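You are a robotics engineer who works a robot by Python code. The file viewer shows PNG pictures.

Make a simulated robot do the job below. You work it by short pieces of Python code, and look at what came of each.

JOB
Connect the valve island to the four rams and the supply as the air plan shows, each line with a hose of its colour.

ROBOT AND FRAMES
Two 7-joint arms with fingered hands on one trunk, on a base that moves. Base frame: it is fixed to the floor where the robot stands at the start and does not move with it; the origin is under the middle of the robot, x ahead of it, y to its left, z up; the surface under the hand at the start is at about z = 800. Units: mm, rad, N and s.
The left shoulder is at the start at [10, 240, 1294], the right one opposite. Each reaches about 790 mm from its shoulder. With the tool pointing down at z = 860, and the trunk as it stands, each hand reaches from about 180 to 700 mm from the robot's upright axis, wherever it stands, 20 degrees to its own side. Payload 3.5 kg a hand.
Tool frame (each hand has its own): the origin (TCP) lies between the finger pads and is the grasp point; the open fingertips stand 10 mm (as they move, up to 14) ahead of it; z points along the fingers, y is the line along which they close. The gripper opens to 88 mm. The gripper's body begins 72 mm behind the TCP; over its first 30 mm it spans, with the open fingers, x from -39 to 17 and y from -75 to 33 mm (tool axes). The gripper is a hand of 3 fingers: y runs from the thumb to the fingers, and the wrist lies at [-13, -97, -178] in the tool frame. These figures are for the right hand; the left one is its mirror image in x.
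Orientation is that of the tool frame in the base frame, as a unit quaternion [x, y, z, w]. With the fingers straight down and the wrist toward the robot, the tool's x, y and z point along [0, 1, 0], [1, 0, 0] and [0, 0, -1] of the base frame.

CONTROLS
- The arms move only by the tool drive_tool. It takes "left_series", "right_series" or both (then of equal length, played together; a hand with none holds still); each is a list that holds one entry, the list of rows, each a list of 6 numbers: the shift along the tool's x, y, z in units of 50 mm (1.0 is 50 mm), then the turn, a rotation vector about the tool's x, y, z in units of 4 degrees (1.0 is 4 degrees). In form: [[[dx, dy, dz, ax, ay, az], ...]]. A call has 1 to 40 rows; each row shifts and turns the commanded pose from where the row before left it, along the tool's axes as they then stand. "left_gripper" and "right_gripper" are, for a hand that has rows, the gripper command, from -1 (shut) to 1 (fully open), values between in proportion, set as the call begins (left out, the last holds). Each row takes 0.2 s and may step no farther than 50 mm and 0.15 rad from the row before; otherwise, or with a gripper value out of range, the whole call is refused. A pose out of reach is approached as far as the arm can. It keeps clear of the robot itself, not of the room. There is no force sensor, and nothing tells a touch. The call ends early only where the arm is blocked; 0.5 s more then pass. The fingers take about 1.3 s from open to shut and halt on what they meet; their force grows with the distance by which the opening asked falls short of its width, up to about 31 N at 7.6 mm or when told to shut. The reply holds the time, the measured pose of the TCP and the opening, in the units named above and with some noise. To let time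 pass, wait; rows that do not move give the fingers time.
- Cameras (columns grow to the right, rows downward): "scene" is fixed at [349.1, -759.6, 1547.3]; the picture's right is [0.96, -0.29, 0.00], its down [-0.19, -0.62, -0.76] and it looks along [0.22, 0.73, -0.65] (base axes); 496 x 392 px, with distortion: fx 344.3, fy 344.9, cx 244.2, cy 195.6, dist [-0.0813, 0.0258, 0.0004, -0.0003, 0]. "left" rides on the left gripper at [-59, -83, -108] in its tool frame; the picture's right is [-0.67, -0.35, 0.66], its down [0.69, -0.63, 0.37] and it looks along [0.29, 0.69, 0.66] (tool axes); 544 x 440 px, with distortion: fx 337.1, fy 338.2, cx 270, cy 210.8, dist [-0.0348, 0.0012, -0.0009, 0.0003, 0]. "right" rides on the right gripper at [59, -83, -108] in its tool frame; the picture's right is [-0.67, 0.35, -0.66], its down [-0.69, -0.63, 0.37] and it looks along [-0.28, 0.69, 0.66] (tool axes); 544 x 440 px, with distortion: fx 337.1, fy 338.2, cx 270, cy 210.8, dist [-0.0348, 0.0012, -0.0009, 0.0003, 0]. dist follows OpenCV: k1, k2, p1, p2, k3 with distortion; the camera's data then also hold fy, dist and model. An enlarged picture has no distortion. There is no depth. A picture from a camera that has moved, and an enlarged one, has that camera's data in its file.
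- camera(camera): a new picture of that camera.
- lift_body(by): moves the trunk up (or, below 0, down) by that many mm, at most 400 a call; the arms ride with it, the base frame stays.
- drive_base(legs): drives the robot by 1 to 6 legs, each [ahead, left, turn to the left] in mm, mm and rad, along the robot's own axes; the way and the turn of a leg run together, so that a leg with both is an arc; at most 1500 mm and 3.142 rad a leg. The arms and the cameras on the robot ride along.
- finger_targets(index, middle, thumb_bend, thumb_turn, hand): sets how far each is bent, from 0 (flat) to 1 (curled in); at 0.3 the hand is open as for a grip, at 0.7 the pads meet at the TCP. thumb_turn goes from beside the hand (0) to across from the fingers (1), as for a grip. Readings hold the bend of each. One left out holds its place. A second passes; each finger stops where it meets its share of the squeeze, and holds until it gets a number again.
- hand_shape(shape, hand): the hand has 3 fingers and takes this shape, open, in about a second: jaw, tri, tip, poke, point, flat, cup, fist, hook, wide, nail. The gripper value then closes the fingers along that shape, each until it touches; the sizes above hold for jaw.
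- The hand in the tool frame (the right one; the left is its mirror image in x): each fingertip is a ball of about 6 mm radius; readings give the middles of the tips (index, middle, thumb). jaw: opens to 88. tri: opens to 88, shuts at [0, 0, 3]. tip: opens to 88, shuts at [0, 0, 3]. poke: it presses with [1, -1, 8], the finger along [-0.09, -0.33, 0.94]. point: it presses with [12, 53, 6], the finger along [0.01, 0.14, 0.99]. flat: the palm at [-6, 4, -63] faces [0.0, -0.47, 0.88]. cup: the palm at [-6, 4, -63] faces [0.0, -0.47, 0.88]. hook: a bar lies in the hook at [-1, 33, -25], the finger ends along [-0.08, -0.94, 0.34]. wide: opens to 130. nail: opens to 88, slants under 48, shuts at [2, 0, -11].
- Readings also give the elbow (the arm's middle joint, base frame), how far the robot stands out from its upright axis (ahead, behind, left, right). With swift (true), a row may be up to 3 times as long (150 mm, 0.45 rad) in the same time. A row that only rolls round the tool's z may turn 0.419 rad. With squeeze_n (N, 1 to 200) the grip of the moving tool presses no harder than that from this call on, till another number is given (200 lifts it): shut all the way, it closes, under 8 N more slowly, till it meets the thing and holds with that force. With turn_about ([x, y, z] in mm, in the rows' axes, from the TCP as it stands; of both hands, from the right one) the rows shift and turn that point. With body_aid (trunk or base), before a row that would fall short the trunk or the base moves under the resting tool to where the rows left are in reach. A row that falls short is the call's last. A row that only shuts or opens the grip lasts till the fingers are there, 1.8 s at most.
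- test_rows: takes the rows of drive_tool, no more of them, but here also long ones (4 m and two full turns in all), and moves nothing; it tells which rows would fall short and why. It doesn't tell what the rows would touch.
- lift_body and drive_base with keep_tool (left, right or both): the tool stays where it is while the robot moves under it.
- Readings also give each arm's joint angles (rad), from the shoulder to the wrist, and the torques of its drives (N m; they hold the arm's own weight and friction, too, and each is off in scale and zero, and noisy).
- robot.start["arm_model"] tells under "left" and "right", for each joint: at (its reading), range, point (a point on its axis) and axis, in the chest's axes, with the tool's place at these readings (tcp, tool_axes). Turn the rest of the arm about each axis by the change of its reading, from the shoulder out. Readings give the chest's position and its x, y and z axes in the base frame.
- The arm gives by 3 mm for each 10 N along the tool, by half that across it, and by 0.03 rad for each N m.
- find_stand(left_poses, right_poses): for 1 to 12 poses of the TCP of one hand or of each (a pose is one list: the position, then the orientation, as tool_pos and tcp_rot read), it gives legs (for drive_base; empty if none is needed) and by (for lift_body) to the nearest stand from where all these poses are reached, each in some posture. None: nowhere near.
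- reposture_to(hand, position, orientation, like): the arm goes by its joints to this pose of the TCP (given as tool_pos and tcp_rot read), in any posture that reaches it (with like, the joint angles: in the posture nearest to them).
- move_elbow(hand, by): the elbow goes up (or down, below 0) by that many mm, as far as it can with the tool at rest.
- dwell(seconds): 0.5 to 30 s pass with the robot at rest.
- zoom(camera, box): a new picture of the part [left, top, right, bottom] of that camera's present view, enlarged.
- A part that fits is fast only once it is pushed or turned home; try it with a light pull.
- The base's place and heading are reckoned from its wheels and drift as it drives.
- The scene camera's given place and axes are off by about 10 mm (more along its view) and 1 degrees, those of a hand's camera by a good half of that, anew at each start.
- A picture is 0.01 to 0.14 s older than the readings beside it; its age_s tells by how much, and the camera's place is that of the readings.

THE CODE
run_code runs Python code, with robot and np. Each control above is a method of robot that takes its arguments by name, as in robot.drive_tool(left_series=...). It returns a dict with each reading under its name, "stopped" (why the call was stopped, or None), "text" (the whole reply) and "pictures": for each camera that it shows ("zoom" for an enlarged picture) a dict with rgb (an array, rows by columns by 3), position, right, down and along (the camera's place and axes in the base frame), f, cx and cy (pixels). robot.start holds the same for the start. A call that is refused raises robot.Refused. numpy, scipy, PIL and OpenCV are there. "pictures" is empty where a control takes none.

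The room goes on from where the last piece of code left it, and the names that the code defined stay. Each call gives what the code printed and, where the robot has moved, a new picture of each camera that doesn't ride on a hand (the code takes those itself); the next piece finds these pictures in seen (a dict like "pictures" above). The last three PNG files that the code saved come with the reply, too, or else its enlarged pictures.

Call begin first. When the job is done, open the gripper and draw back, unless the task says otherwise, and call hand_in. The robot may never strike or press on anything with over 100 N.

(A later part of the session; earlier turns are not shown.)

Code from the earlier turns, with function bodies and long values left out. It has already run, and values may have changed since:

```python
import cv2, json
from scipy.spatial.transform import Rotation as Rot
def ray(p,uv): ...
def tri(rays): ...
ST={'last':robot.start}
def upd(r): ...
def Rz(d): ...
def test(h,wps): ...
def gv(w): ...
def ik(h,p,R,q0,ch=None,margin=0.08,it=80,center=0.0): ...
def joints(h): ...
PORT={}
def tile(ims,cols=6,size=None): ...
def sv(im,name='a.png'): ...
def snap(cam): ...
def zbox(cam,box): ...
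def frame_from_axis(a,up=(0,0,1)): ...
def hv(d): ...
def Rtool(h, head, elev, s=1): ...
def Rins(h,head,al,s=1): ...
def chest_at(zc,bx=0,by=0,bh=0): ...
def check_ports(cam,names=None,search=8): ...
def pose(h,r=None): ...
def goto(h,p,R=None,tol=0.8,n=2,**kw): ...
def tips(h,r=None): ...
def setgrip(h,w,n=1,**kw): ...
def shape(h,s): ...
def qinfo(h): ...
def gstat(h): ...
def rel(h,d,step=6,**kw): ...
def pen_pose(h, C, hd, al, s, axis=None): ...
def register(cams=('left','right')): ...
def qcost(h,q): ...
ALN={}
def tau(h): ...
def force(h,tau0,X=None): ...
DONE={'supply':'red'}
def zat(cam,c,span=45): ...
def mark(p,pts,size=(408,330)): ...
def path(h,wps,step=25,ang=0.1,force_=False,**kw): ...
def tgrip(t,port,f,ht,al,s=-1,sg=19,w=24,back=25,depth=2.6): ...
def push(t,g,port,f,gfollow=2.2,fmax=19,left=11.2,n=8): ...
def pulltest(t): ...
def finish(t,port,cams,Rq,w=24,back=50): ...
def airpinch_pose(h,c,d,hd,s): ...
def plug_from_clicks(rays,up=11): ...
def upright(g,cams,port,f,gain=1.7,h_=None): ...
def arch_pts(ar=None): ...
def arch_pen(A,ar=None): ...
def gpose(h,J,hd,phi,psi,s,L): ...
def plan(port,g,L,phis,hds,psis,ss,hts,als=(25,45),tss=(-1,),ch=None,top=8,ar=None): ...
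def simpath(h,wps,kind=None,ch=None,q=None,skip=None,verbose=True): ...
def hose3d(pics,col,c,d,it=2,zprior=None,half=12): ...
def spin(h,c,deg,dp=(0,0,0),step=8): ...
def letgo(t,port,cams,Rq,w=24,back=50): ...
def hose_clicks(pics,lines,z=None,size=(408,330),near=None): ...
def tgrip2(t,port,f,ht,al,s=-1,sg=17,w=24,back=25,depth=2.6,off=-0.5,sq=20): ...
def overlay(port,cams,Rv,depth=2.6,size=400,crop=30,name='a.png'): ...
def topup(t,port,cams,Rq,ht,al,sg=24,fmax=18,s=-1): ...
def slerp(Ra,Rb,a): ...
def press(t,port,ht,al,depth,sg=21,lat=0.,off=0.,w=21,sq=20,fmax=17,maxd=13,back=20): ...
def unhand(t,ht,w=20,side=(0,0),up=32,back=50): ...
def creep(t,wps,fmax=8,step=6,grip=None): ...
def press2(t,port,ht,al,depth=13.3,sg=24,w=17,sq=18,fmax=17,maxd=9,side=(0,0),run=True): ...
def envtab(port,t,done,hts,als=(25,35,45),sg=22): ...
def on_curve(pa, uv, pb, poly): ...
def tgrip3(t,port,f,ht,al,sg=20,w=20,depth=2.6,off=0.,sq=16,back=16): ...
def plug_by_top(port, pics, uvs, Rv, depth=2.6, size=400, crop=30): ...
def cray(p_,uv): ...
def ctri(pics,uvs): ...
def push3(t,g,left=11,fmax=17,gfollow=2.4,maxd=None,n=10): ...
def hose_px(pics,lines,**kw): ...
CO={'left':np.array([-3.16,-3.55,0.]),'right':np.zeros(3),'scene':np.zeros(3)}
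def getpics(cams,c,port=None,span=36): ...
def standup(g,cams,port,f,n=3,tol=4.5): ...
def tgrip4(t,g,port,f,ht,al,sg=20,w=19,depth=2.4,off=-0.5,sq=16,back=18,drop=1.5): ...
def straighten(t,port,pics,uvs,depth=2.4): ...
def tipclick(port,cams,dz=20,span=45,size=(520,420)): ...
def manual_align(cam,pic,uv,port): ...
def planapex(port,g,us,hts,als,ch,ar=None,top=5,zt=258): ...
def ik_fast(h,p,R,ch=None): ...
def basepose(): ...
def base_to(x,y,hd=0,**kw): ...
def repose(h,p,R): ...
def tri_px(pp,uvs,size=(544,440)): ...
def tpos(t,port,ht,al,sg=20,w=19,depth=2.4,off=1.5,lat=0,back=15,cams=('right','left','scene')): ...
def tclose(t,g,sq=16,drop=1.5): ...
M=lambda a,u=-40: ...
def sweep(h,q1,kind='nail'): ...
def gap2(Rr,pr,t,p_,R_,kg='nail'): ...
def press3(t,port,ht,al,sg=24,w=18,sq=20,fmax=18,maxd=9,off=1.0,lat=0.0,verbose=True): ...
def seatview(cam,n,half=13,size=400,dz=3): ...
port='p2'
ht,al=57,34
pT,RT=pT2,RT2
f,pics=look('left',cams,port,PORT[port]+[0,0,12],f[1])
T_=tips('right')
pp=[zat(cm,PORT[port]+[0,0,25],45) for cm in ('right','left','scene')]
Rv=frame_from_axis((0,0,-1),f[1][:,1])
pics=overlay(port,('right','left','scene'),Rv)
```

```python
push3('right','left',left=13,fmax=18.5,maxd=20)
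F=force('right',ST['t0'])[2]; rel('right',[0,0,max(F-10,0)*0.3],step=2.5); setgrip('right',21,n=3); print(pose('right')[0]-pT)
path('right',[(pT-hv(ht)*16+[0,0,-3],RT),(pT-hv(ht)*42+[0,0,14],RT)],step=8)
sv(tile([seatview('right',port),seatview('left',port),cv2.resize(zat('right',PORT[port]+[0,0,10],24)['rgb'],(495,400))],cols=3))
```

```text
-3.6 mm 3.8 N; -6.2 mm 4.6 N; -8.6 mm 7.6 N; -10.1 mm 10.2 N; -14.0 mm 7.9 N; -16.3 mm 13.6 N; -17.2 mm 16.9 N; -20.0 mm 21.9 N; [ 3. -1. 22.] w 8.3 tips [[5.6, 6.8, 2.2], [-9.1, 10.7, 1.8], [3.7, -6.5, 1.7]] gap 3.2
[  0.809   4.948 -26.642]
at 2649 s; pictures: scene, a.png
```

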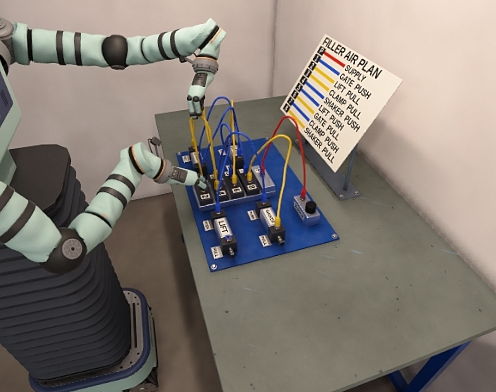

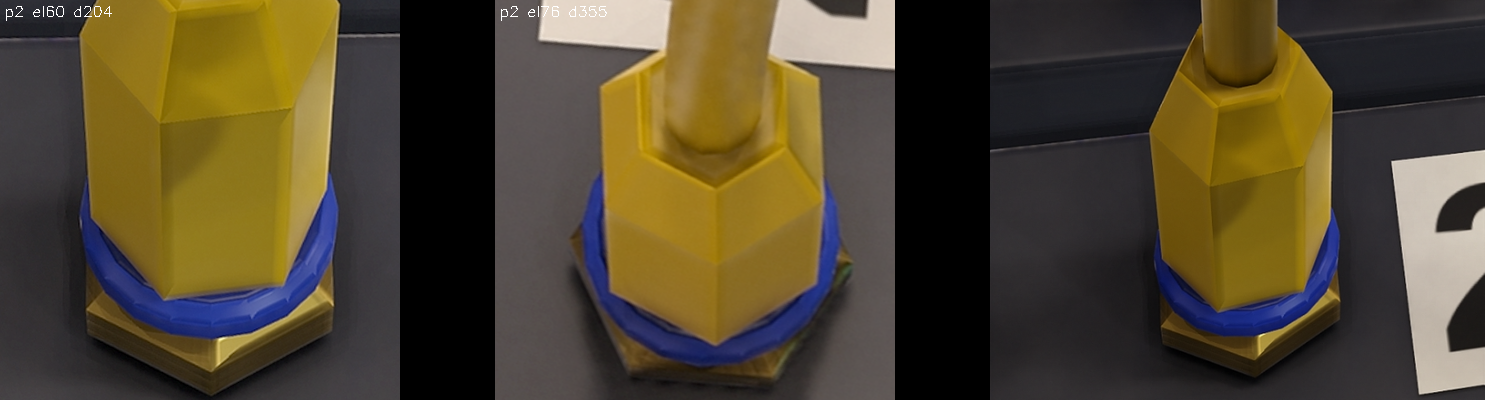

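```python
DONE['p2']='yellow'
ims=[]
for n in ('p1','p3','p5','p7'):
    try: ims.append(seatview('right',n))
    except Exception as e: print(n,e)
sv(tile(ims,cols=4))
ST['tf']=tau('right'); print(creep('right',[(np.array([408,20,930.]),RT),(np.array([392,-15,950.]),RT),(np.array([385,-70,985.]),RT)],fmax=11,step=12))
path('right',[(np.array([385,-190,1000.]),RT)],step=25)
pL,RL=pose('left'); print(pL,basepose(),ST['last']['chest position'])
R2_=M(14,-95)@Rz(-35)@RL; p2_=np.array([428,5,1088.])
q0=np.array([0.57,0.0,-0.6,1.33,-0.09,-1.56,2.5])
for st in [(-60,-60,0),(-100,-100,0),(-70,-120,0),(-70,-160,0),(-90,-215,5),(-70,-200,0)]:
    for zc in (1250,1210):
        ch=chest_at(zc,*st); row=[]
        for (a_,b_) in ((pL,RL),(p2_,R2_)):
            q,ok=ik('left',a_,b_,joints('left'),ch); row.append('L:%s'%(None if not ok else round(qcost('left',q),2)))
        for hd,c_ in ((100,(428,-30,955)),(108,(481,-132,985))):
            p_,R_=airpinch_pose('right',c_,(0,0,-1),hd,-1); q,ok=ik('right',p_,R_,np.array([0.7,0.2,-0.4,1.0,2.35,-0.85,0.1]),ch); row.append('%d:%s'%(hd,None if not ok else round(qcost('right',q),2)))
        p_,R_=pen_pose('left',PORT['lift_pull']+[0,0,31],-39,47,-1); q,ok=ik('left',p_,R_,q0,ch); row.append('T:%s q7 %.2f'%(None if not ok else round(qcost('left',q),2),q[6]))
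        print(st,zc,' '.join(row))
```

```text
F [-1. -0.  1.] err [-0.   0.9 -0.7]; F [-1.  0.  1.] err [ 1.5 -0.4  0.1]; F [-0.  1.  2.] err [-2.   0.9 -0.4]; 
True
[ 458.516   76.096 1102.9  ] (np.float64(-61.92766283671425), np.float64(52.635675286509496), np.float64(-0.44724343806169065)) [-70.4, 53.8, 1278.0]
(-60, -60, 0) 1250 L:0.42 L:None 100:0.45 108:0.39 T:0.61 q7 2.64
(-60, -60, 0) 1210 L:0.59 L:None 100:0.54 108:0.35 T:0.56 q7 2.56
(-100, -100, 0) 1250 L:0.57 L:None 100:0.5 108:0.51 T:0.47 q7 2.58
(-100, -100, 0) 1210 L:0.81 L:None 100:0.54 108:0.38 T:0.41 q7 2.50
(-70, -120, 0) 1250 L:0.6 L:None 100:0.55 108:0.39 T:0.4 q7 2.54
(-70, -120, 0) 1210 L:0.88 L:None 100:0.67 108:0.34 T:0.37 q7 2.47
(-70, -160, 0) 1250 L:0.77 L:None 100:0.66 108:0.41 T:0.32 q7 2.49
(-70, -160, 0) 1210 L:None L:None 100:0.78 108:0.36 T:0.3 q7 2.41
(-90, -215, 5) 1250 L:None L:None 100:0.8 108:0.45 T:0.27 q7 2.40
(-90, -215, 5) 1210 L:None L:None 100:0.92 108:0.4 T:0.24 q7 2.33
(-70, -200, 0) 1250 L:1.04 L:None 100:0.8 108:0.46 T:0.27 q7 2.44
(-70, -200, 0) 1210 L:None L:None 100:0.9 108:0.4 T:0.25 q7 2.36
at 2655 s; pictures: scene, a.png
```

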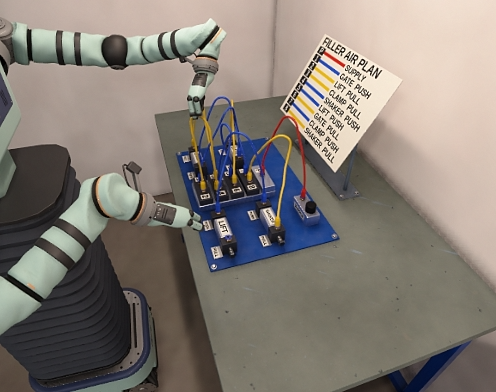

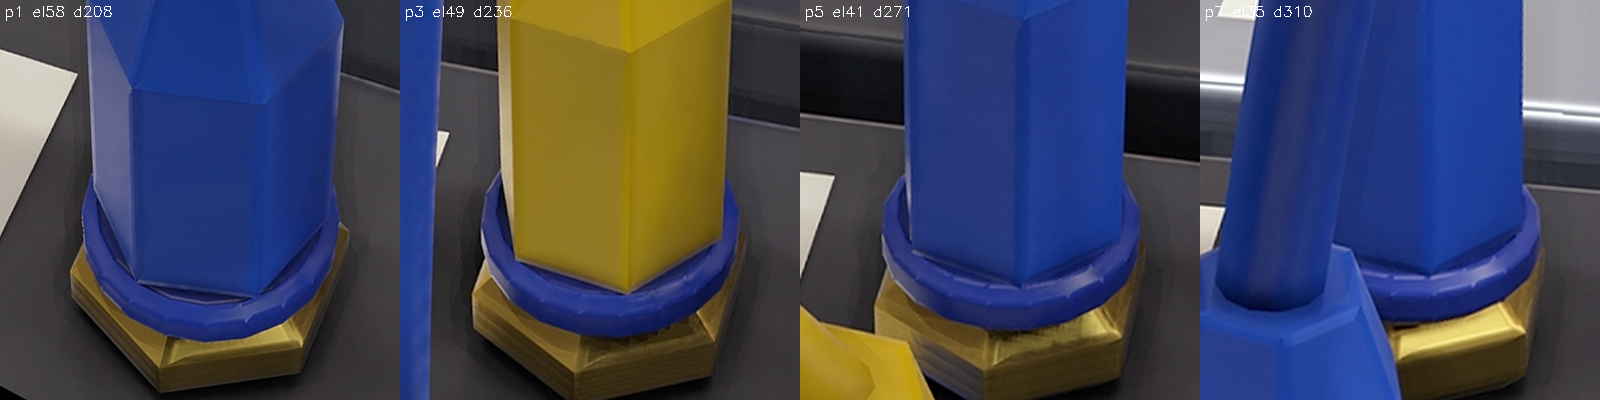

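```python
R2_=M(8,-80)@RL; p2_=np.array([402,8,1083.])
for st in [(-60,-30,0),(-60,-60,0),(-90,-50,0)]:
    for zc in (1278,1250):
        ch=chest_at(zc,*st); q,ok=ik('left',p2_,R2_,joints('left'),ch); p_,R_=airpinch_pose('right',(435,-20,950),(0,0,-1),100,-1); q2,ok2=ik('right',p_,R_,np.array([0.7,0.2,-0.4,1.0,2.35,-0.85,0.1]),ch)
        print(st,zc,ok,round(qcost('left',q),2),q.round(2),ok2,round(qcost('right',q2),2),q2.round(2))
p,R=pose('left'); path('left',[(p+[-8,-14,-4],M(2,-80)@R)],step=5,ang=0.03); p1=pose('left')[0]
base_to(-75,-45,0,keep_tool='left'); print(pose('left')[0]-p1,gstat('left'))
r=upd(robot.lift_body(by=-25.0,keep_tool='both')); print(r['stopped'],pose('left')[0]-p1,gstat('left'),qinfo('left'),pose('right')[0],qinfo('right'))
```

```text
(-60, -30, 0) 1278 True 0.17 [ 1.03  0.5  -0.6   1.4   2.29 -1.92 -0.54] True 0.41 [ 0.44  0.17 -0.4   1.08  2.33 -0.85 -0.05]
(-60, -30, 0) 1250 True 0.2 [ 1.09  0.53 -0.59  1.44  2.34 -1.94 -0.46] True 0.41 [ 0.44  0.24 -0.45  1.25  2.26 -0.75  0.06]
(-60, -60, 0) 1278 True 0.19 [ 1.    0.56 -0.58  1.42  2.34 -1.96 -0.55] True 0.45 [ 0.46  0.11 -0.42  1.05  2.3  -0.81 -0.08]
(-60, -60, 0) 1250 True 0.22 [ 1.05  0.59 -0.56  1.47  2.39 -1.98 -0.47] True 0.45 [ 0.46  0.19 -0.48  1.22  2.22 -0.7   0.04]
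(-90, -50, 0) 1278 True 0.19 [ 1.08  0.49 -0.59  1.23  2.33 -1.98 -0.63] True 0.47 [ 0.57  0.1  -0.35  0.86  2.37 -0.9  -0.12]
(-90, -50, 0) 1250 True 0.22 [ 1.13  0.53 -0.58  1.28  2.38 -2.   -0.55] True 0.43 [ 0.55  0.16 -0.42  1.06  2.29 -0.79  0.  ]
stopped None [-72.5 -35.    0. ]
[ 0.408  4.299 -0.6  ] w 0.2 tips [[-2.4, 4.6, -9.6], [6.8, -1.4, -49.2], [-4.0, -8.6, -11.0]] gap -1.8
None [-0.492  4.301  0.   ] w 0.2 tips [[-2.4, 4.6, -9.6], [6.8, -1.4, -49.2], [-4.0, -8.6, -11.0]] gap -1.8 left q [ 1.23  0.56 -0.61  1.07  2.49 -2.2  -0.54] margin 0.37 elbow [261.8, 276.7, 1199.7] [ 370.665 -284.246  998.8  ] right q [ 0.22  0.97 -0.37  2.27  0.82 -1.44  2.09] margin 0.24 elbow [35.5, -518.7, 1083.6]
at 2662 s; pictures: scene
```

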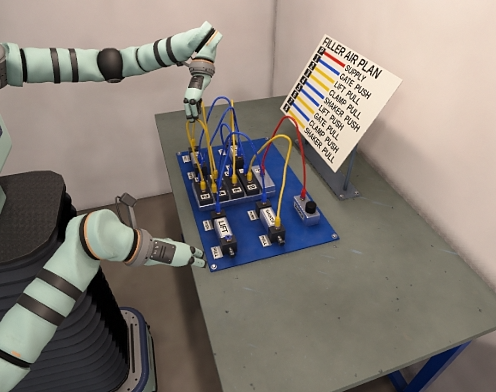

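```python
register(('left',))
p,R=pose('left'); wl=[(np.array([440,50,1099.]),slerp(R,R2_,0.4)),(np.array([420,28,1093.]),slerp(R,R2_,0.8)),(np.array([402,8,1084.]),R2_)]
print([round(np.linalg.norm(w_[0]-(PORT['p2']+[0,0,30])),1) for w_ in wl]); simpath('left',wl); path('left',wl,step=6,ang=0.04); print(gstat('left'))
shape('right','nail'); setgrip('right',24,n=1)
pr,Rr=airpinch_pose('right',(445,-120,950),(0,0,-1),100,-1)
wr=[(np.array([440,-240,985.]),slerp(pose('right')[1],Rr,0.5)),(pr,Rr)]
print(test('right',wr)[:200]); simpath('right',wr); path('right',wr,step=22); print(qinfo('right'))
c0=np.array([435,-15,905.]); pp=[zat(cm,c0,85) for cm in ('right','left','scene')]
sv(tile([mark(q_,[c0],size=(544,440)) for q_ in pp],cols=3)); print([q_['position'].round() for q_ in pp])
```

```text
left 0 ; drift {'d': array([-8.743, -0.854,  0.   ]), 'th': np.float64(-0.1034687609831967)} rms 0.0
[np.float64(210.9), np.float64(211.7), np.float64(212.9)]
left [env,arch,arm,sign,|q6|] [[209, 53, 261, 381, 214], [204, 58, 233, 393, 206], [200, 69, 208, 407, 199]] q [ 1.08  0.51 -0.56  1.37  2.34 -1.99 -0.49] elbow [ 239.  277. 1152.]
w 0.2 tips [[-2.4, 4.6, -9.6], [6.8, -1.4, -49.2], [-4.0, -8.6, -11.0]] gap -1.8
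every row is in reach
right fingertips at the last pose, as now bent (base frame): [[471.0, -119.0, 949.0], [456.0, -151.0, 939.0], [436.0, -125.0, 948.0]]
right [env,arch,arm,sign,|q6|] [[168, 205, 211, 403, 44], [69, 95, 168, 327, 38]] q [ 0.46  0.37 -0.37  1.12  2.47 -0.98  0.04] elbow [ 108. -367. 1006.]
right q [ 0.45  0.34 -0.32  1.12  2.43 -1.01  0.07] margin 0.43 elbow [112.6, -361.9, 1004.6]
[array([ 381., -242., 1008.]), array([ 383.,  113., 1172.]), array([ 357., -741., 1537.])]
at 2672 s; pictures: scene, a.png
```

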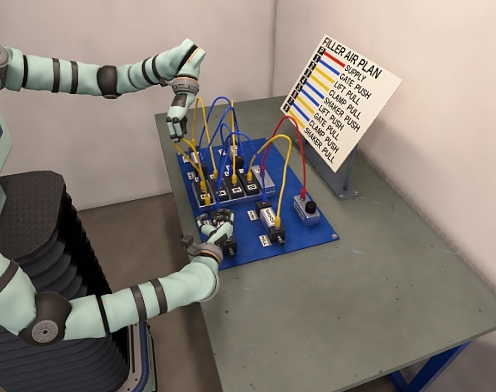

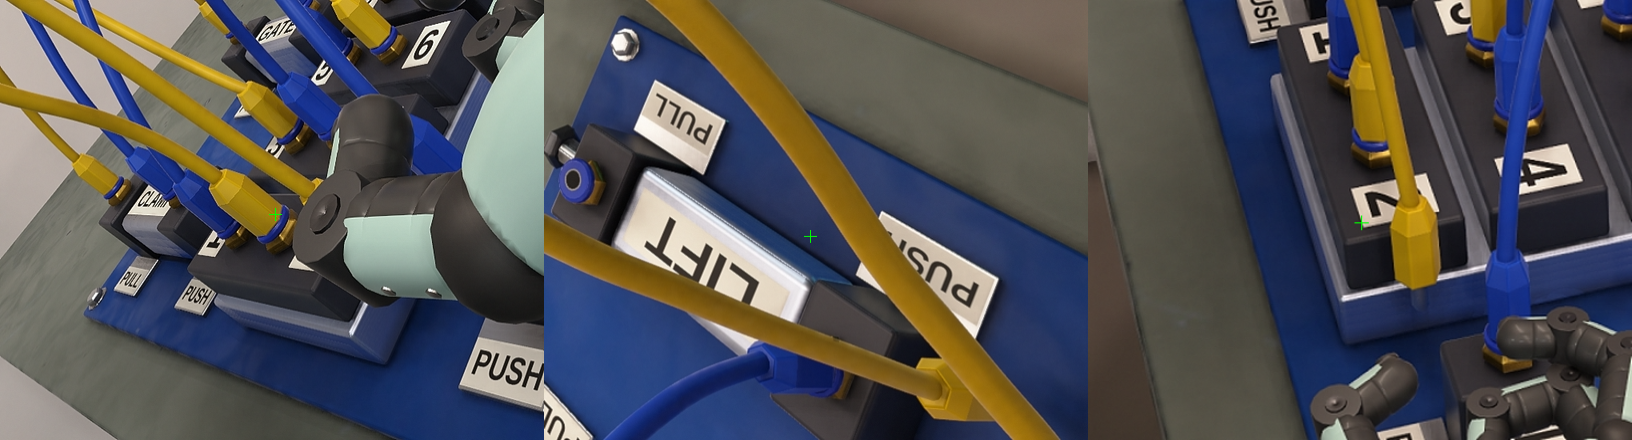

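```python
top,e=tri_px(pp[1:],[(391,386),(320,203)]); print(top,e)
p,R=pose('left'); R3=M(12,-140)@R; wl=[(p+[-6,-8,-4],R3)]
print(test('left',wl)[:100]); simpath('left',wl); path('left',wl,step=4,ang=0.03); upd(robot.dwell(seconds=1.5)); print(gstat('left'))
o,_=check_ports('left',search=8); print({k:v.round(1) for k,v in o.items()})
c0=np.array([435,-15,915.]); pp=[zat(cm,c0,85) for cm in ('right','left','scene')]
sv(tile([mark(q_,[c0],size=(544,440)) for q_ in pp],cols=3))
```

```text
[453.701  16.922 881.166] 0.3
every row is in reach
left fingertips at the last pose, as now bent (base frame): [[401.0, 0.0, 1090
left [env,arch,arm,sign,|q6|] [[192, 60, 168, 384, 198]] q [ 1.04  0.48 -0.53  1.27  2.48 -1.98 -0.53] elbow [ 236.  272. 1140.]
w 0.2 tips [[-2.4, 4.6, -9.6], [6.8, -1.4, -49.2], [-4.0, -8.6, -11.0]] gap -1.8
{}
at 2676 s; pictures: scene, a.png
```

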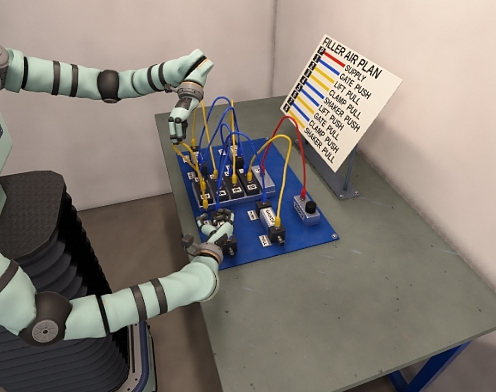

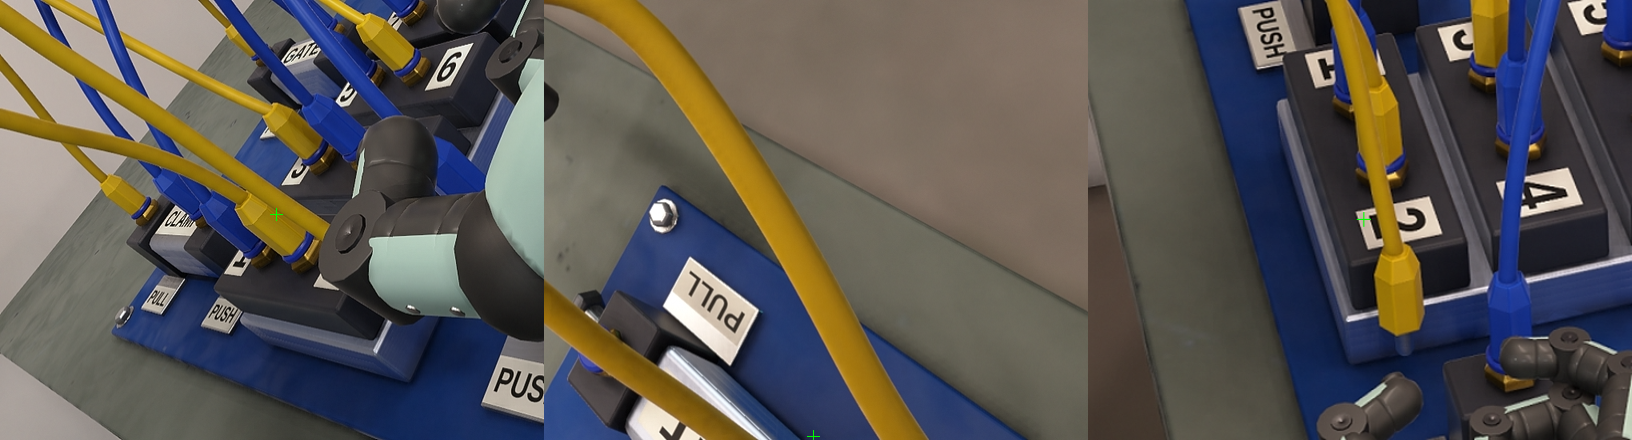

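```python
c,d=hose_clicks(pp,[[(130,110),(280,205)],[(40,322),(170,422)],[(279,130),(297,215)]],z=948,size=(544,440))
o_,d_=ray(pp[2],np.array([306,256.])*np.array(pp[2]['rgb'].shape[1::-1])/(544,440)); s_=(c[1]-o_[1])/d_[1]; top=o_+s_*d_; print('top',top)
assert np.linalg.norm(c[:2]-[440,0])<20
zp=950.; d=np.array([0.08,0.0,-1.]); pg,Rg=airpinch_pose('right',c+[0,0,2],d,92,-1)
wr=[(pg-Rg[:,2]*60+[-3,0,0],Rg),(pg-Rg[:,2]*26,Rg)]; simpath('right',wr+[(pg,Rg)]); path('right',wr,step=10)
T_=tips('right'); pp=[zat(cm,c,40) for cm in ('right','left','scene')]
sv(tile([mark(q_,[c,c+d*20,c-d*20,T_[0],T_[2]],size=(544,440)) for q_ in pp],cols=3))
```

```text
hose [439.1   6.7 948. ] [ 0.12  0.13 -0.98] sv 0.25
top [446.155   6.718 878.975]
right [env,arch,arm,sign,|q6|] [[57, 37, 121, 325, 72], [44, 8, 108, 322, 67], [40, -2, 92, 323, 63]] q [ 0.42  0.07 -0.37  1.17  2.17 -0.63 -0.15] elbow [  91. -279.  982.]
at 2679 s; pictures: scene, a.png
```

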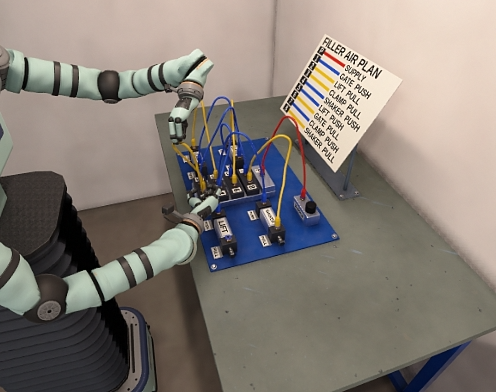

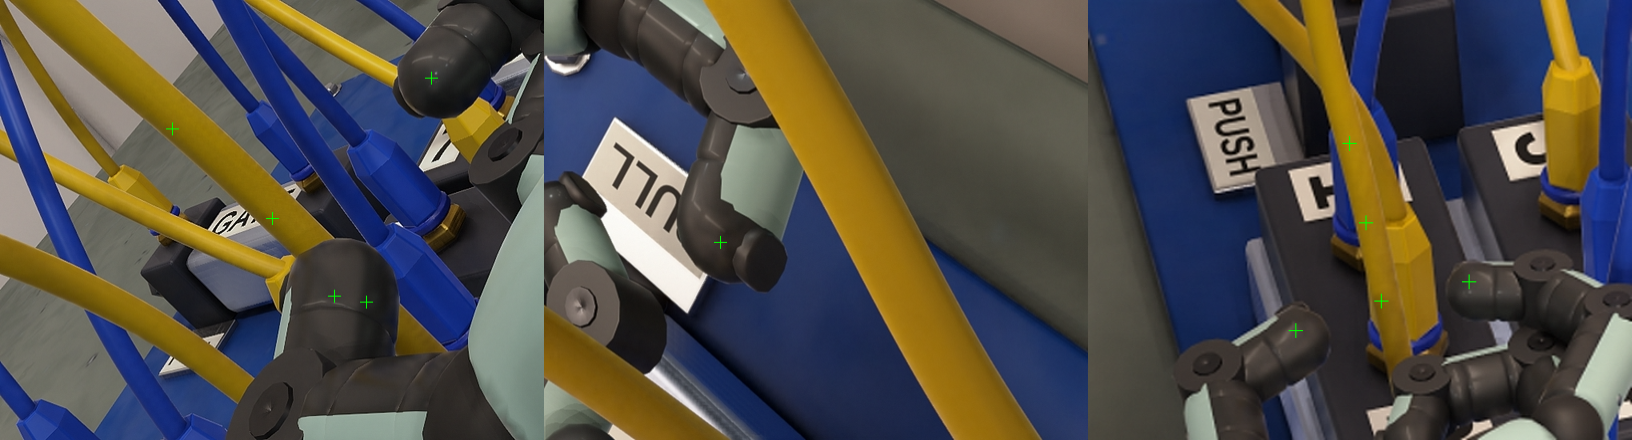

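```python
pa=pp[0]; p,R=pose('right'); path('right',[(p+[-58,0,0],R)],step=15); upd(robot.dwell(seconds=0.5))
pb=zat('right',c,40); ps=zat('scene',c,40)
sv(tile([mark(q_,[c,c+d*20,c-d*20],size=(544,440)) for q_ in (pa,pb,ps)],cols=3)); print(pa['position'],pb['position'])
```

```text
[ 354.356 -129.531 1002.742] [ 298.063 -130.326 1005.053]
at 2681 s; pictures: scene, a.png
```

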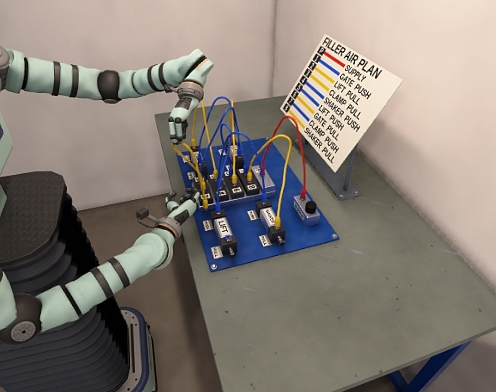

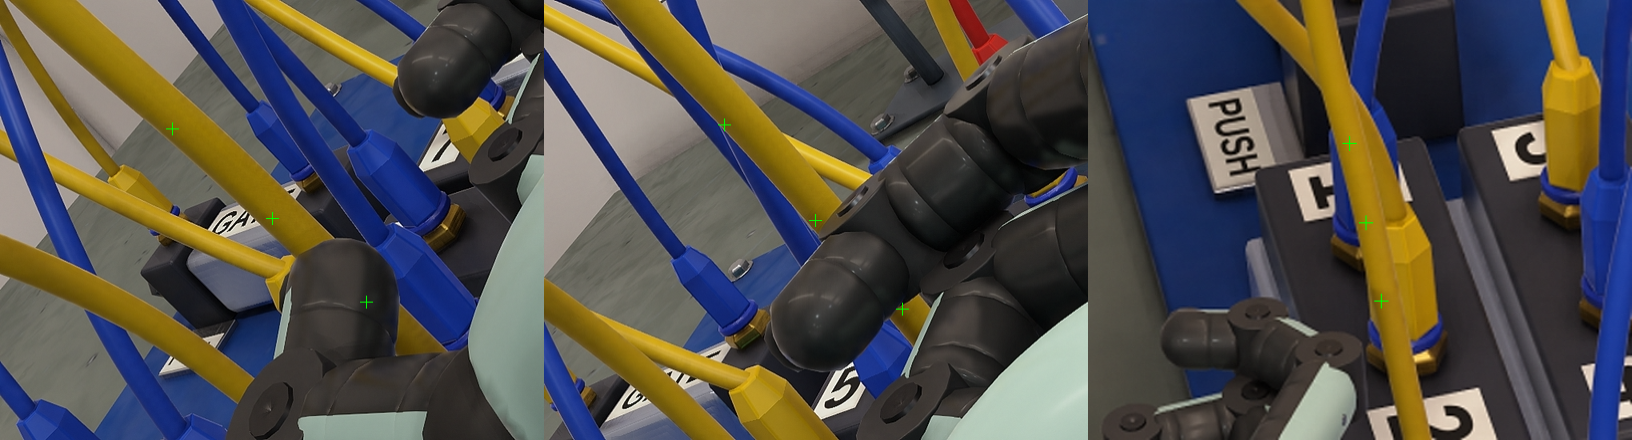

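```python
L_=[[(183,116),(283,207)],[(196,110),(278,203)],[(262,143),(296,300)]]
c3,d3=hose_clicks([pa,pb,ps],L_,z=950,size=(544,440)); c2,d2=hose_clicks([pa,pb],L_[:2],z=950,size=(544,440))
assert np.linalg.norm(c3-c2)<8
c=(c2+c3)/2; d=np.array([0.12,0.03,-1.]); pg,Rg=airpinch_pose('right',c,d,92,-1)
path('right',[(pg-Rg[:,2]*30+[-25,0,0],Rg),(pg-Rg[:,2]*26,Rg)],step=12); goto('right',pg+Rg[:,2]*3.0,Rg,step=6,tol=0.7); upd(robot.dwell(seconds=0.5))
T_=tips('right'); print((T_[[0,2]].mean(0)-c).round(1))
pp=[zat(cm,c,35) for cm in ('right','left','scene')]
sv(tile([mark(q_,[c,T_[0],T_[2]],size=(544,440)) for q_ in pp],cols=3))
```

```text
hose [439.3   3.5 950. ] [ 0.09  0.06 -0.99] sv 0.54
hose [440.    4.3 950. ] [ 0.15  0.12 -0.98] sv 0.19
[ 1.  -0.  -1.1]
at 2685 s; pictures: scene, a.png
```

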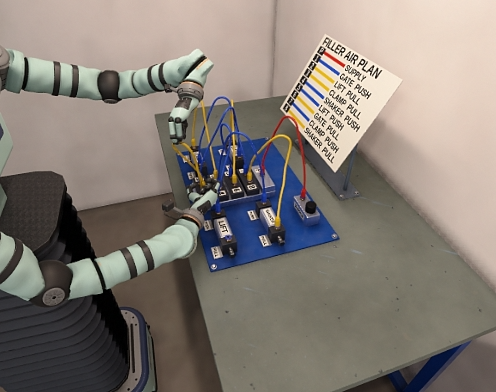

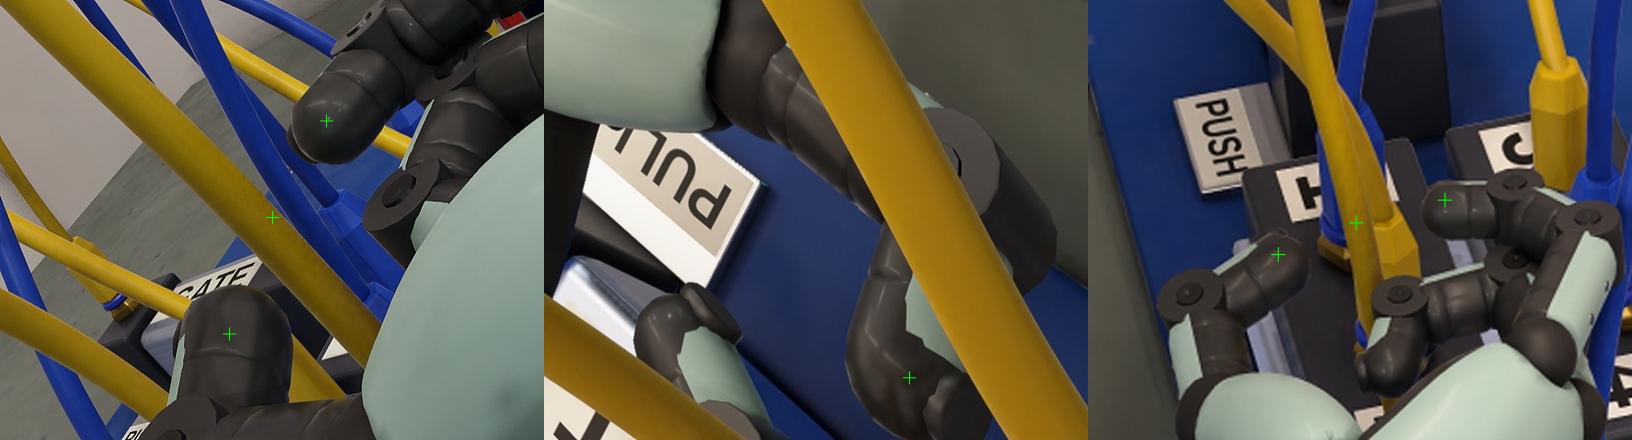

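```python
setgrip('right',0,n=2,squeeze_n=7); print(gstat('right'))
pp=[zat(cm,c,35) for cm in ('right','left','scene')]
sv(tile([cv2.resize(q_['rgb'],(544,440)) for q_ in pp],cols=3))
```

```text
w 0.0 tips [[4.0, 3.0, -9.5], [-6.8, -2.6, -42.9], [1.3, -10.0, -10.5]] gap -1.8
at 2687 s; pictures: scene, a.png
```

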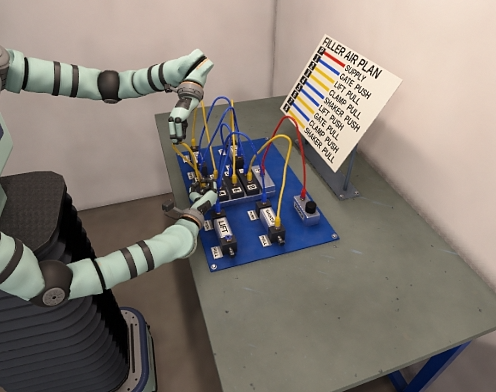

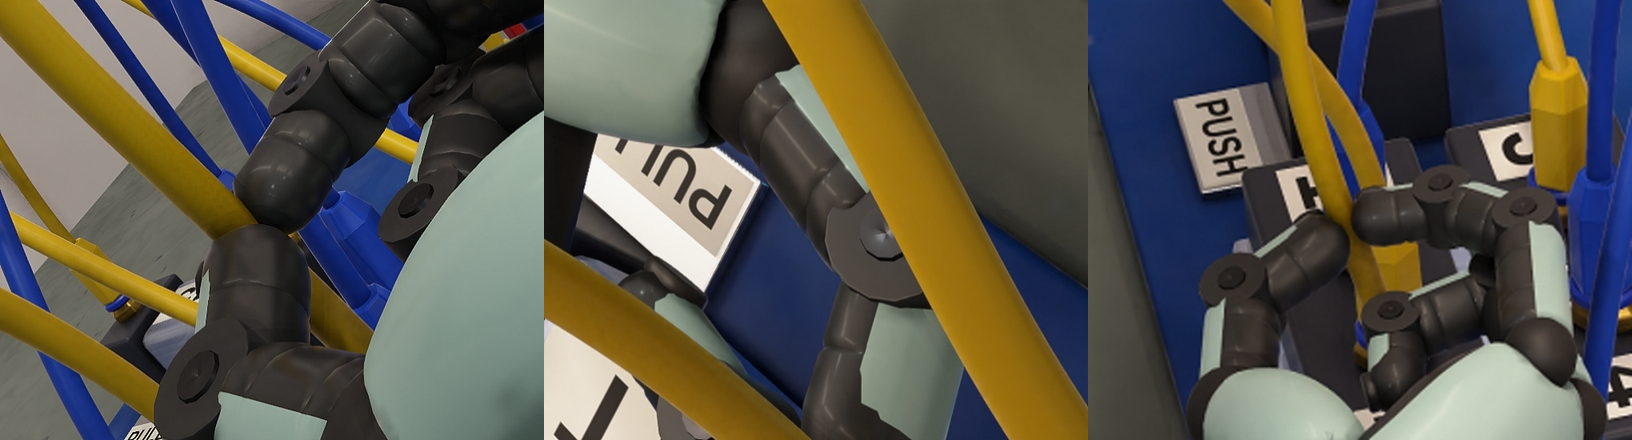

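```python
rel('right',[0,-14,6],step=4); upd(robot.dwell(seconds=0.5)); print(gstat('right'))
c_=c+[0,-14,6]; pp=[zat(cm,c_,35) for cm in ('right','scene')]
sv(tile([cv2.resize(q_['rgb'],(544,440)) for q_ in pp]+[snap('left')['rgb']],cols=3))
```

```text
w 0.0 tips [[4.0, 3.0, -9.5], [-7.7, -2.0, -49.0], [1.3, -10.0, -10.5]] gap -1.5
at 2689 s; pictures: scene, a.png
```

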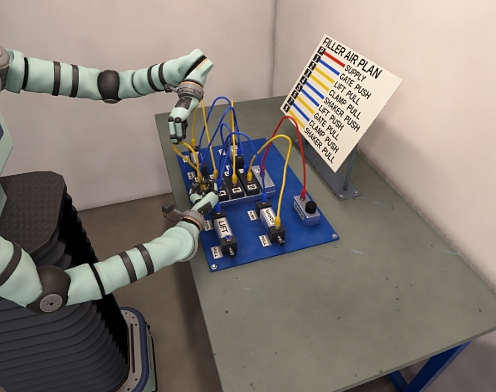

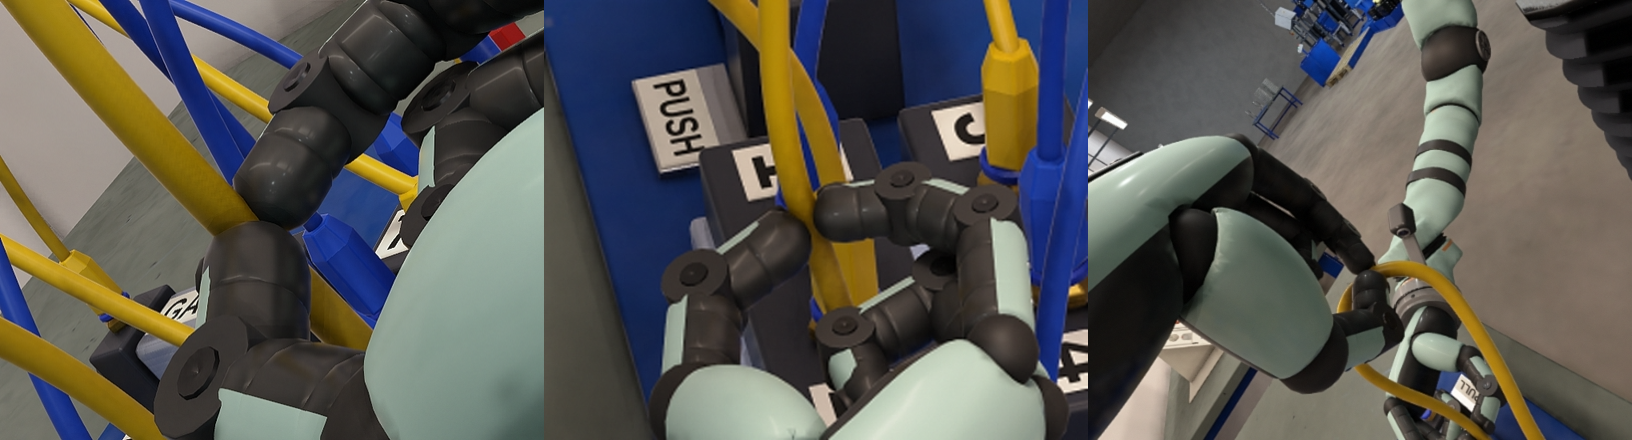

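```python
setgrip('left',28,n=3); p,R=pose('left'); Ru=Rtool('left',0,90,-1)
wl=[(p-R[:,2]*22,slerp(R,Ru,0.2)),(p-R[:,2]*30+[0,0,35],slerp(R,Ru,0.6)),(np.array([410,-10,1195.]),Ru)]
print(test('left',wl)[:100]); simpath('left',wl); path('left',wl,step=12,ang=0.08); print(gstat('right'),qinfo('left'))
port='lift_pull'; Lp=950-879+44
p,R=pose('right'); dd=np.array([0.03,0.0,-1.]); pg,Rg=airpinch_pose('right',PORT[port]+[-8,-4,Lp+22],dd,106,-1)
wr=[(p+[-10,-12,25],R),(p+[-10,-60,42],slerp(R,Rg,0.4)),(pg,Rg)]; print(test('right',wr)[:100]); simpath('right',wr); path('right',wr,step=8); upd(robot.dwell(seconds=1.0)); print(gstat('right'),qinfo('right'))
sv(tile([zbox('scene',(160,100,290,270))['rgb'],snap('left')['rgb'],snap('right')['rgb']],cols=3))
```

```text
every row is in reach
left fingertips at the last pose, as now bent (base frame): [[418.0, -30.0, 12
left [env,arch,arm,sign,|q6|] [[201, 72, 119, 395, 193], [234, 92, 144, 429, 186], [286, 116, 178, 462, 184]] q [ 1.35  0.63 -0.66  1.46  2.26 -1.84  0.08] elbow [ 261.  283. 1239.]
w 0.0 tips [[4.0, 3.0, -9.5], [-7.7, -2.0, -49.0], [1.3, -10.0, -10.5]] gap -1.5 left q [ 1.36  0.63 -0.67  1.47  2.27 -1.83  0.09] margin 0.59 elbow [265.2, 286.7, 1242.8]
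every row is in reach
right fingertips at the last pose, as now bent (base frame): [[486.0, -136.0, 
right [env,arch,arm,sign,|q6|] [[62, 14, 180, 329, 65], [89, 39, 182, 335, 70], [110, 77, 197, 306, 89]] q [ 0.61  0.4  -0.32  1.01  2.52 -1.18  0.17] elbow [ 148. -368. 1033.]
w 0.0 tips [[4.0, 3.0, -9.5], [-7.7, -2.0, -49.0], [2.2, -9.3, -10.7]] gap -2.2 right q [ 0.61  0.41 -0.32  1.02  2.52 -1.17  0.17] margin 0.34 elbow [154.4, -368.7, 1033.6]
at 2699 s; pictures: scene, a.png
```

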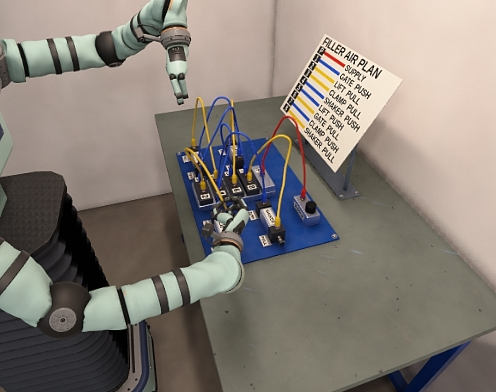

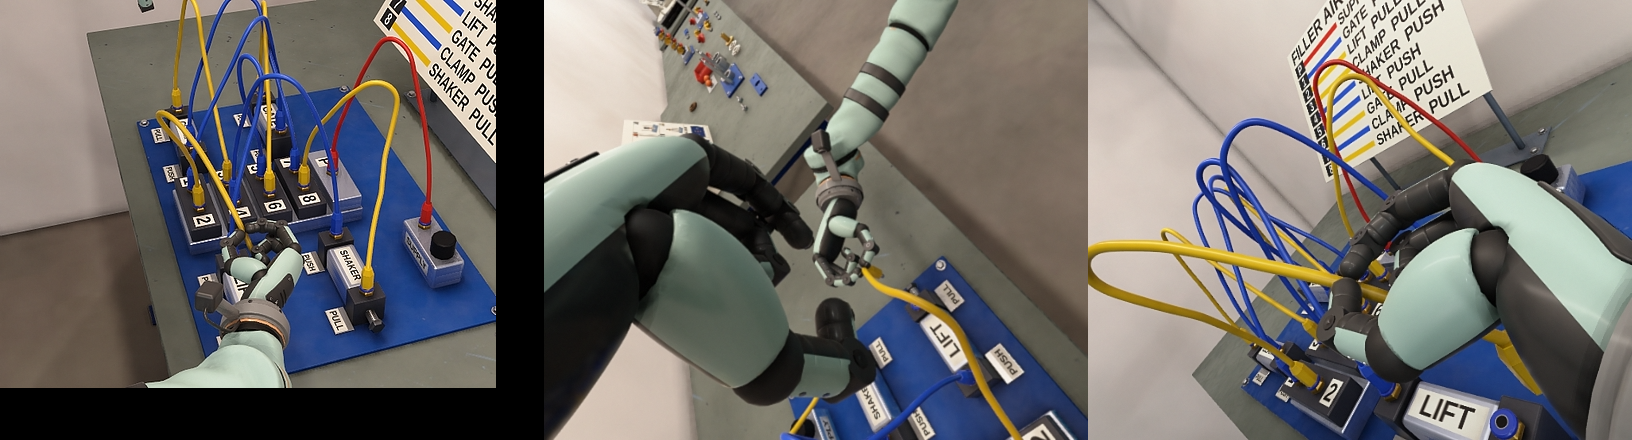

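```python
p1=pose('right')[0]
base_to(-90,-200,4,keep_tool='right'); print(pose('right')[0]-p1,gstat('right'),qinfo('right'),pose('left')[0])
r=upd(robot.lift_body(by=-30.0,keep_tool='both')); print(r['stopped'],pose('right')[0]-p1,ST['last']['chest position'])
register(('left',))
ht,al=-36,47
pT,RT=pen_pose('left',PORT[port]+[0,0,31],ht,al,-1); pre=pT-hv(ht)*48+[0,-6,20]; print(pre)
wl=[(np.array([410,-130,1200.]),Rtool('left',55,90,-1)),(np.array([420,-135,1200.]),Rtool('left',110,90,-1)),(np.array([410,-150,1180.]),Rins('left',-25,82,-1)),(np.array([400,-145,1070.]),Rins('left',-28,68,-1)),(pre+[-35,-15,50],Rins('left',-33,52,-1)),(pre,RT)]
print(test('left',wl)[:200]); simpath('left',wl+[(pT,RT)],kind='jaw'); sv(snap('left')['rgb'])
```

```text
stopped None [ -92.7 -199.4    3.8]
[0.905 2.998 1.5  ] w 0.0 tips [[4.0, 3.0, -9.5], [-7.7, -2.0, -49.0], [2.3, -9.8, -10.4]] gap -1.7 right q [ 0.7   0.16 -0.35  0.93  2.3  -0.9   0.07] margin 0.56 elbow [170.7, -434.5, 1032.4] [ 388.727 -138.878 1197.3  ]
None [0.704 2.199 2.3  ] [-88.8, -200.0, 1224.4]
left 1 [0.9 4.8]; drift {'d': array([-9.652, -5.669,  0.   ]), 'th': np.float64(-0.1034687609831967)} rms 0.0
[ 440.805 -109.087  912.676]
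every row is in reach
left fingertips at the last pose, as now bent (base frame): [[458.0, -82.0, 919.0], [422.0, -84.0, 934.0], [432.0, -114.0, 920.0]]
left [env,arch,arm,sign,|q6|] [[330, 197, 149, 460, 167], [323, 189, 158, 446, 171], [236, 177, 129, 448, 188], [200, 139, 64, 429, 201], [105, 91, 27, 397, 187], [49, 43, 50, 358, 164], [33, 40, 8, 324, 151]] q [ 0.75  0.35 -0.95  1.53  0.25 -1.51  2.8 ] elbow [ 139.  102. 1011.]
at 2706 s; pictures: scene, a.png
```

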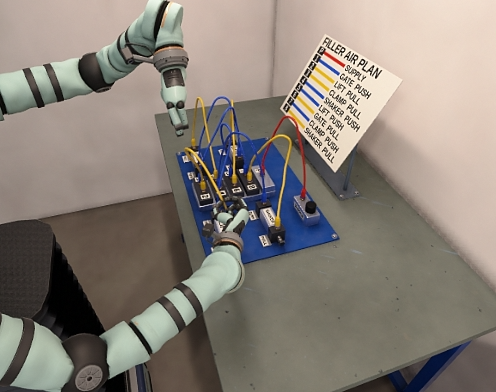

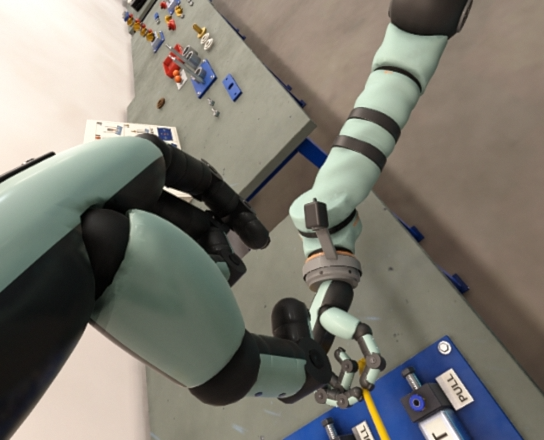

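```python
path('left',wl[:3],step=25,ang=0.12); shape('left','jaw'); setgrip('left',21,n=2); print(qinfo('left'))
path('left',wl[3:5],step=18); ST['tf']=tau('left'); creep('left',wl[5:],fmax=10,step=12); print(qinfo('left'),gstat('right'))
register(('left',)); CO['left']=np.zeros(3); CO['right']=np.zeros(3); ALN.clear()
pp=[zat(cm,PORT[port]+[5,0,35],50) for cm in ('left','right','scene')]
sv(tile([mark(q_,[PORT[port]],size=(544,440)) for q_ in pp],cols=3))
```

```text
left q [ 0.8   0.18 -0.73  2.13  0.08 -2.09  3.02] margin -0.02 elbow [160.2, 62.2, 1012.5]
F [-2.  1.  0.] err [-0.5  0.  -0.8]; 
left q [ 0.53  0.31 -0.74  1.78  0.17 -1.6   2.58] margin 0.42 elbow [92.6, 109.1, 969.7] w 0.0 tips [[4.0, 3.0, -9.5], [-7.7, -2.0, -49.0], [2.3, -9.8, -10.4]] gap -1.7
left 1 [0.7 0.3]; drift {'d': array([-10.313,  -5.951,   0.   ]), 'th': np.float64(-0.1034687609831967)} rms 0.0
at 2720 s; pictures: scene, a.png
```

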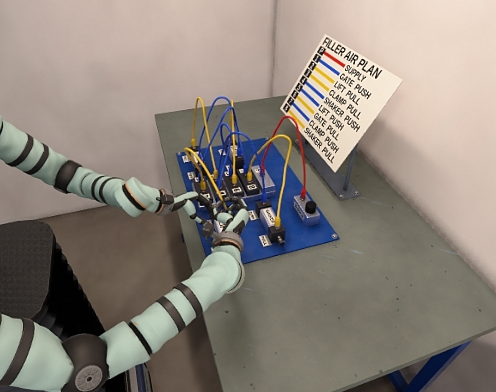

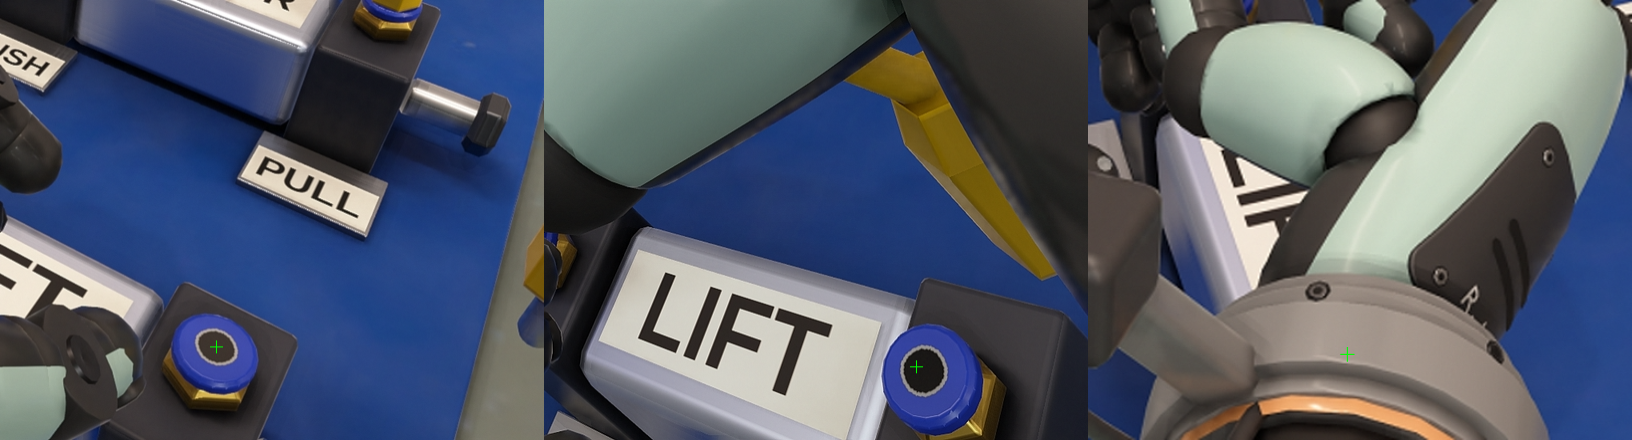

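```python
pp=[snap('left'),snap('right')]
sv(tile([q_['rgb'] for q_ in pp]+[zbox('scene',(160,100,290,270))['rgb']],cols=3)); print(pose('right')[0]-PORT[port])
```

```text
[-10.885  -1.137 134.802]
at 2720 s; pictures: a.png
```

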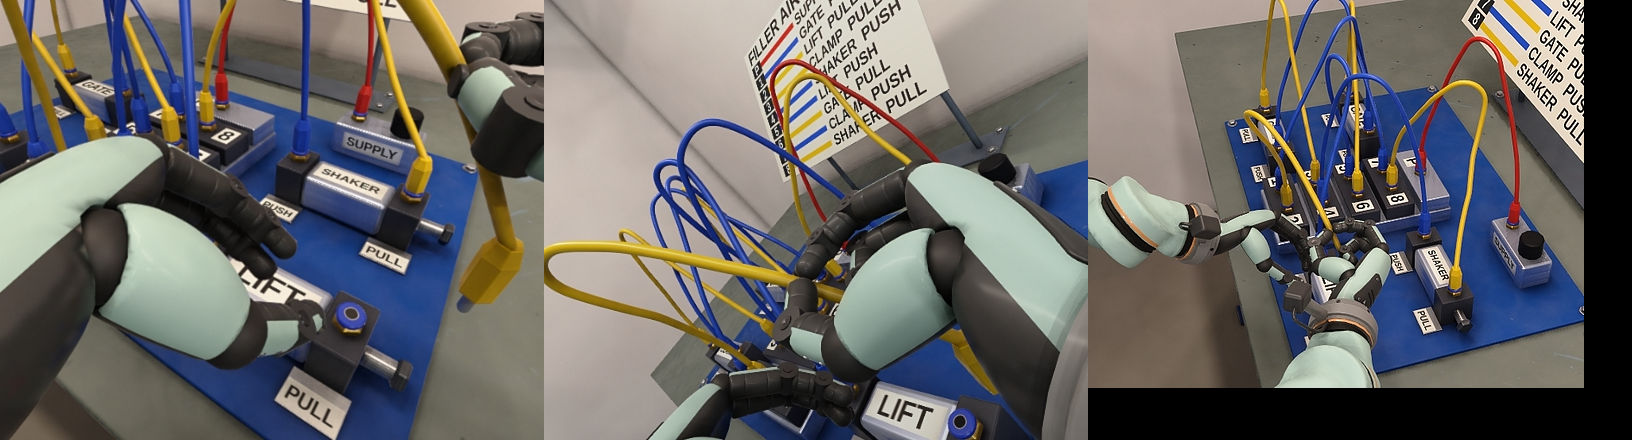

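```python
top,e=tri([ray(pp[0],(508,248)),ray(pp[1],(402,337))]); print(top-PORT[port],e)
p,R=pose('left'); path('left',[(p-hv(ht)*28+[0,0,2],R)],step=10)
pg,Rg=pose('right'); dG=PORT[port]+[0,0,41]-top; print('G shift',dG.round(1))
for hg in (0,10,20):
  for pitch in (0,20):
    Rg2=Rz(hg)@Rot.from_rotvec(hv(106+90)*np.radians(pitch)).as_matrix()@Rg; g_=tips('right')[[0,2]].mean(0); pg2=g_+dG+Rg2@Rg.T@(pg-g_)
    q,ok=ik('right',pg2,Rg2,joints('right')); row=['ik %s %.2f zz %.2f'%(ok,qcost('right',q),Rg2[2,2])]
    for al_ in (47,58):
        for h_ in (-50,-36,-20):
            p_,R_=pen_pose('left',PORT[port]+[0,0,31],h_,al_,-1); row.append('%d/%d:%s'%(al_,h_,gap2(Rg2,pg2,'left',p_,R_)))
    print(hg,pitch,' '.join(row))
```

```text
[  3.348 -42.316  81.246] [np.float64(1.98343586143338), np.float64(1.983435861433297)]
G shift [ -3.3  42.3 -40.2]
0 0 ik True 0.46 zz -0.01 47/-50:-4(th1-b2) 47/-36:-3(th1-b2) 47/-20:-22(cam-cam) 58/-50:8(th1-b2) 58/-36:9(th1-b2) 58/-20:-7(cam-cam)
0 20 ik True 0.48 zz -0.35 47/-50:-3(th1-b2) 47/-36:-6(cam-cam) 47/-20:-13(b3-cam) 58/-50:10(th1-b2) 58/-36:10(th1-b2) 58/-20:0(cam-cam)
10 0 ik True 0.57 zz -0.01 47/-50:0(th1-b2) 47/-36:0(th1-b2) 47/-20:-9(cam-cam) 58/-50:12(th1-b2) 58/-36:12(th1-b2) 58/-20:11(th1-b1)
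10 20 ik True 0.32 zz -0.35 47/-50:0(th1-b2) 47/-36:0(th1-b2) 47/-20:-10(cam-cam) 58/-50:14(th1-b2) 58/-36:13(th1-b2) 58/-20:9(cam-cam)
20 0 ik False 1.69 zz -0.01 47/-50:3(tip-b1) 47/-36:2(th1-b2) 47/-20:2(th1-b1) 58/-50:16(tip-b1) 58/-36:15(th1-b2) 58/-20:14(th1-b1)
20 20 ik True 0.45 zz -0.35 47/-50:3(tip-b1) 47/-36:3(th1-b2) 47/-20:0(cam-cam) 58/-50:16(tip-b1) 58/-36:16(th1-b2) 58/-20:16(th1-b1)
at 2721 s; pictures: scene
```

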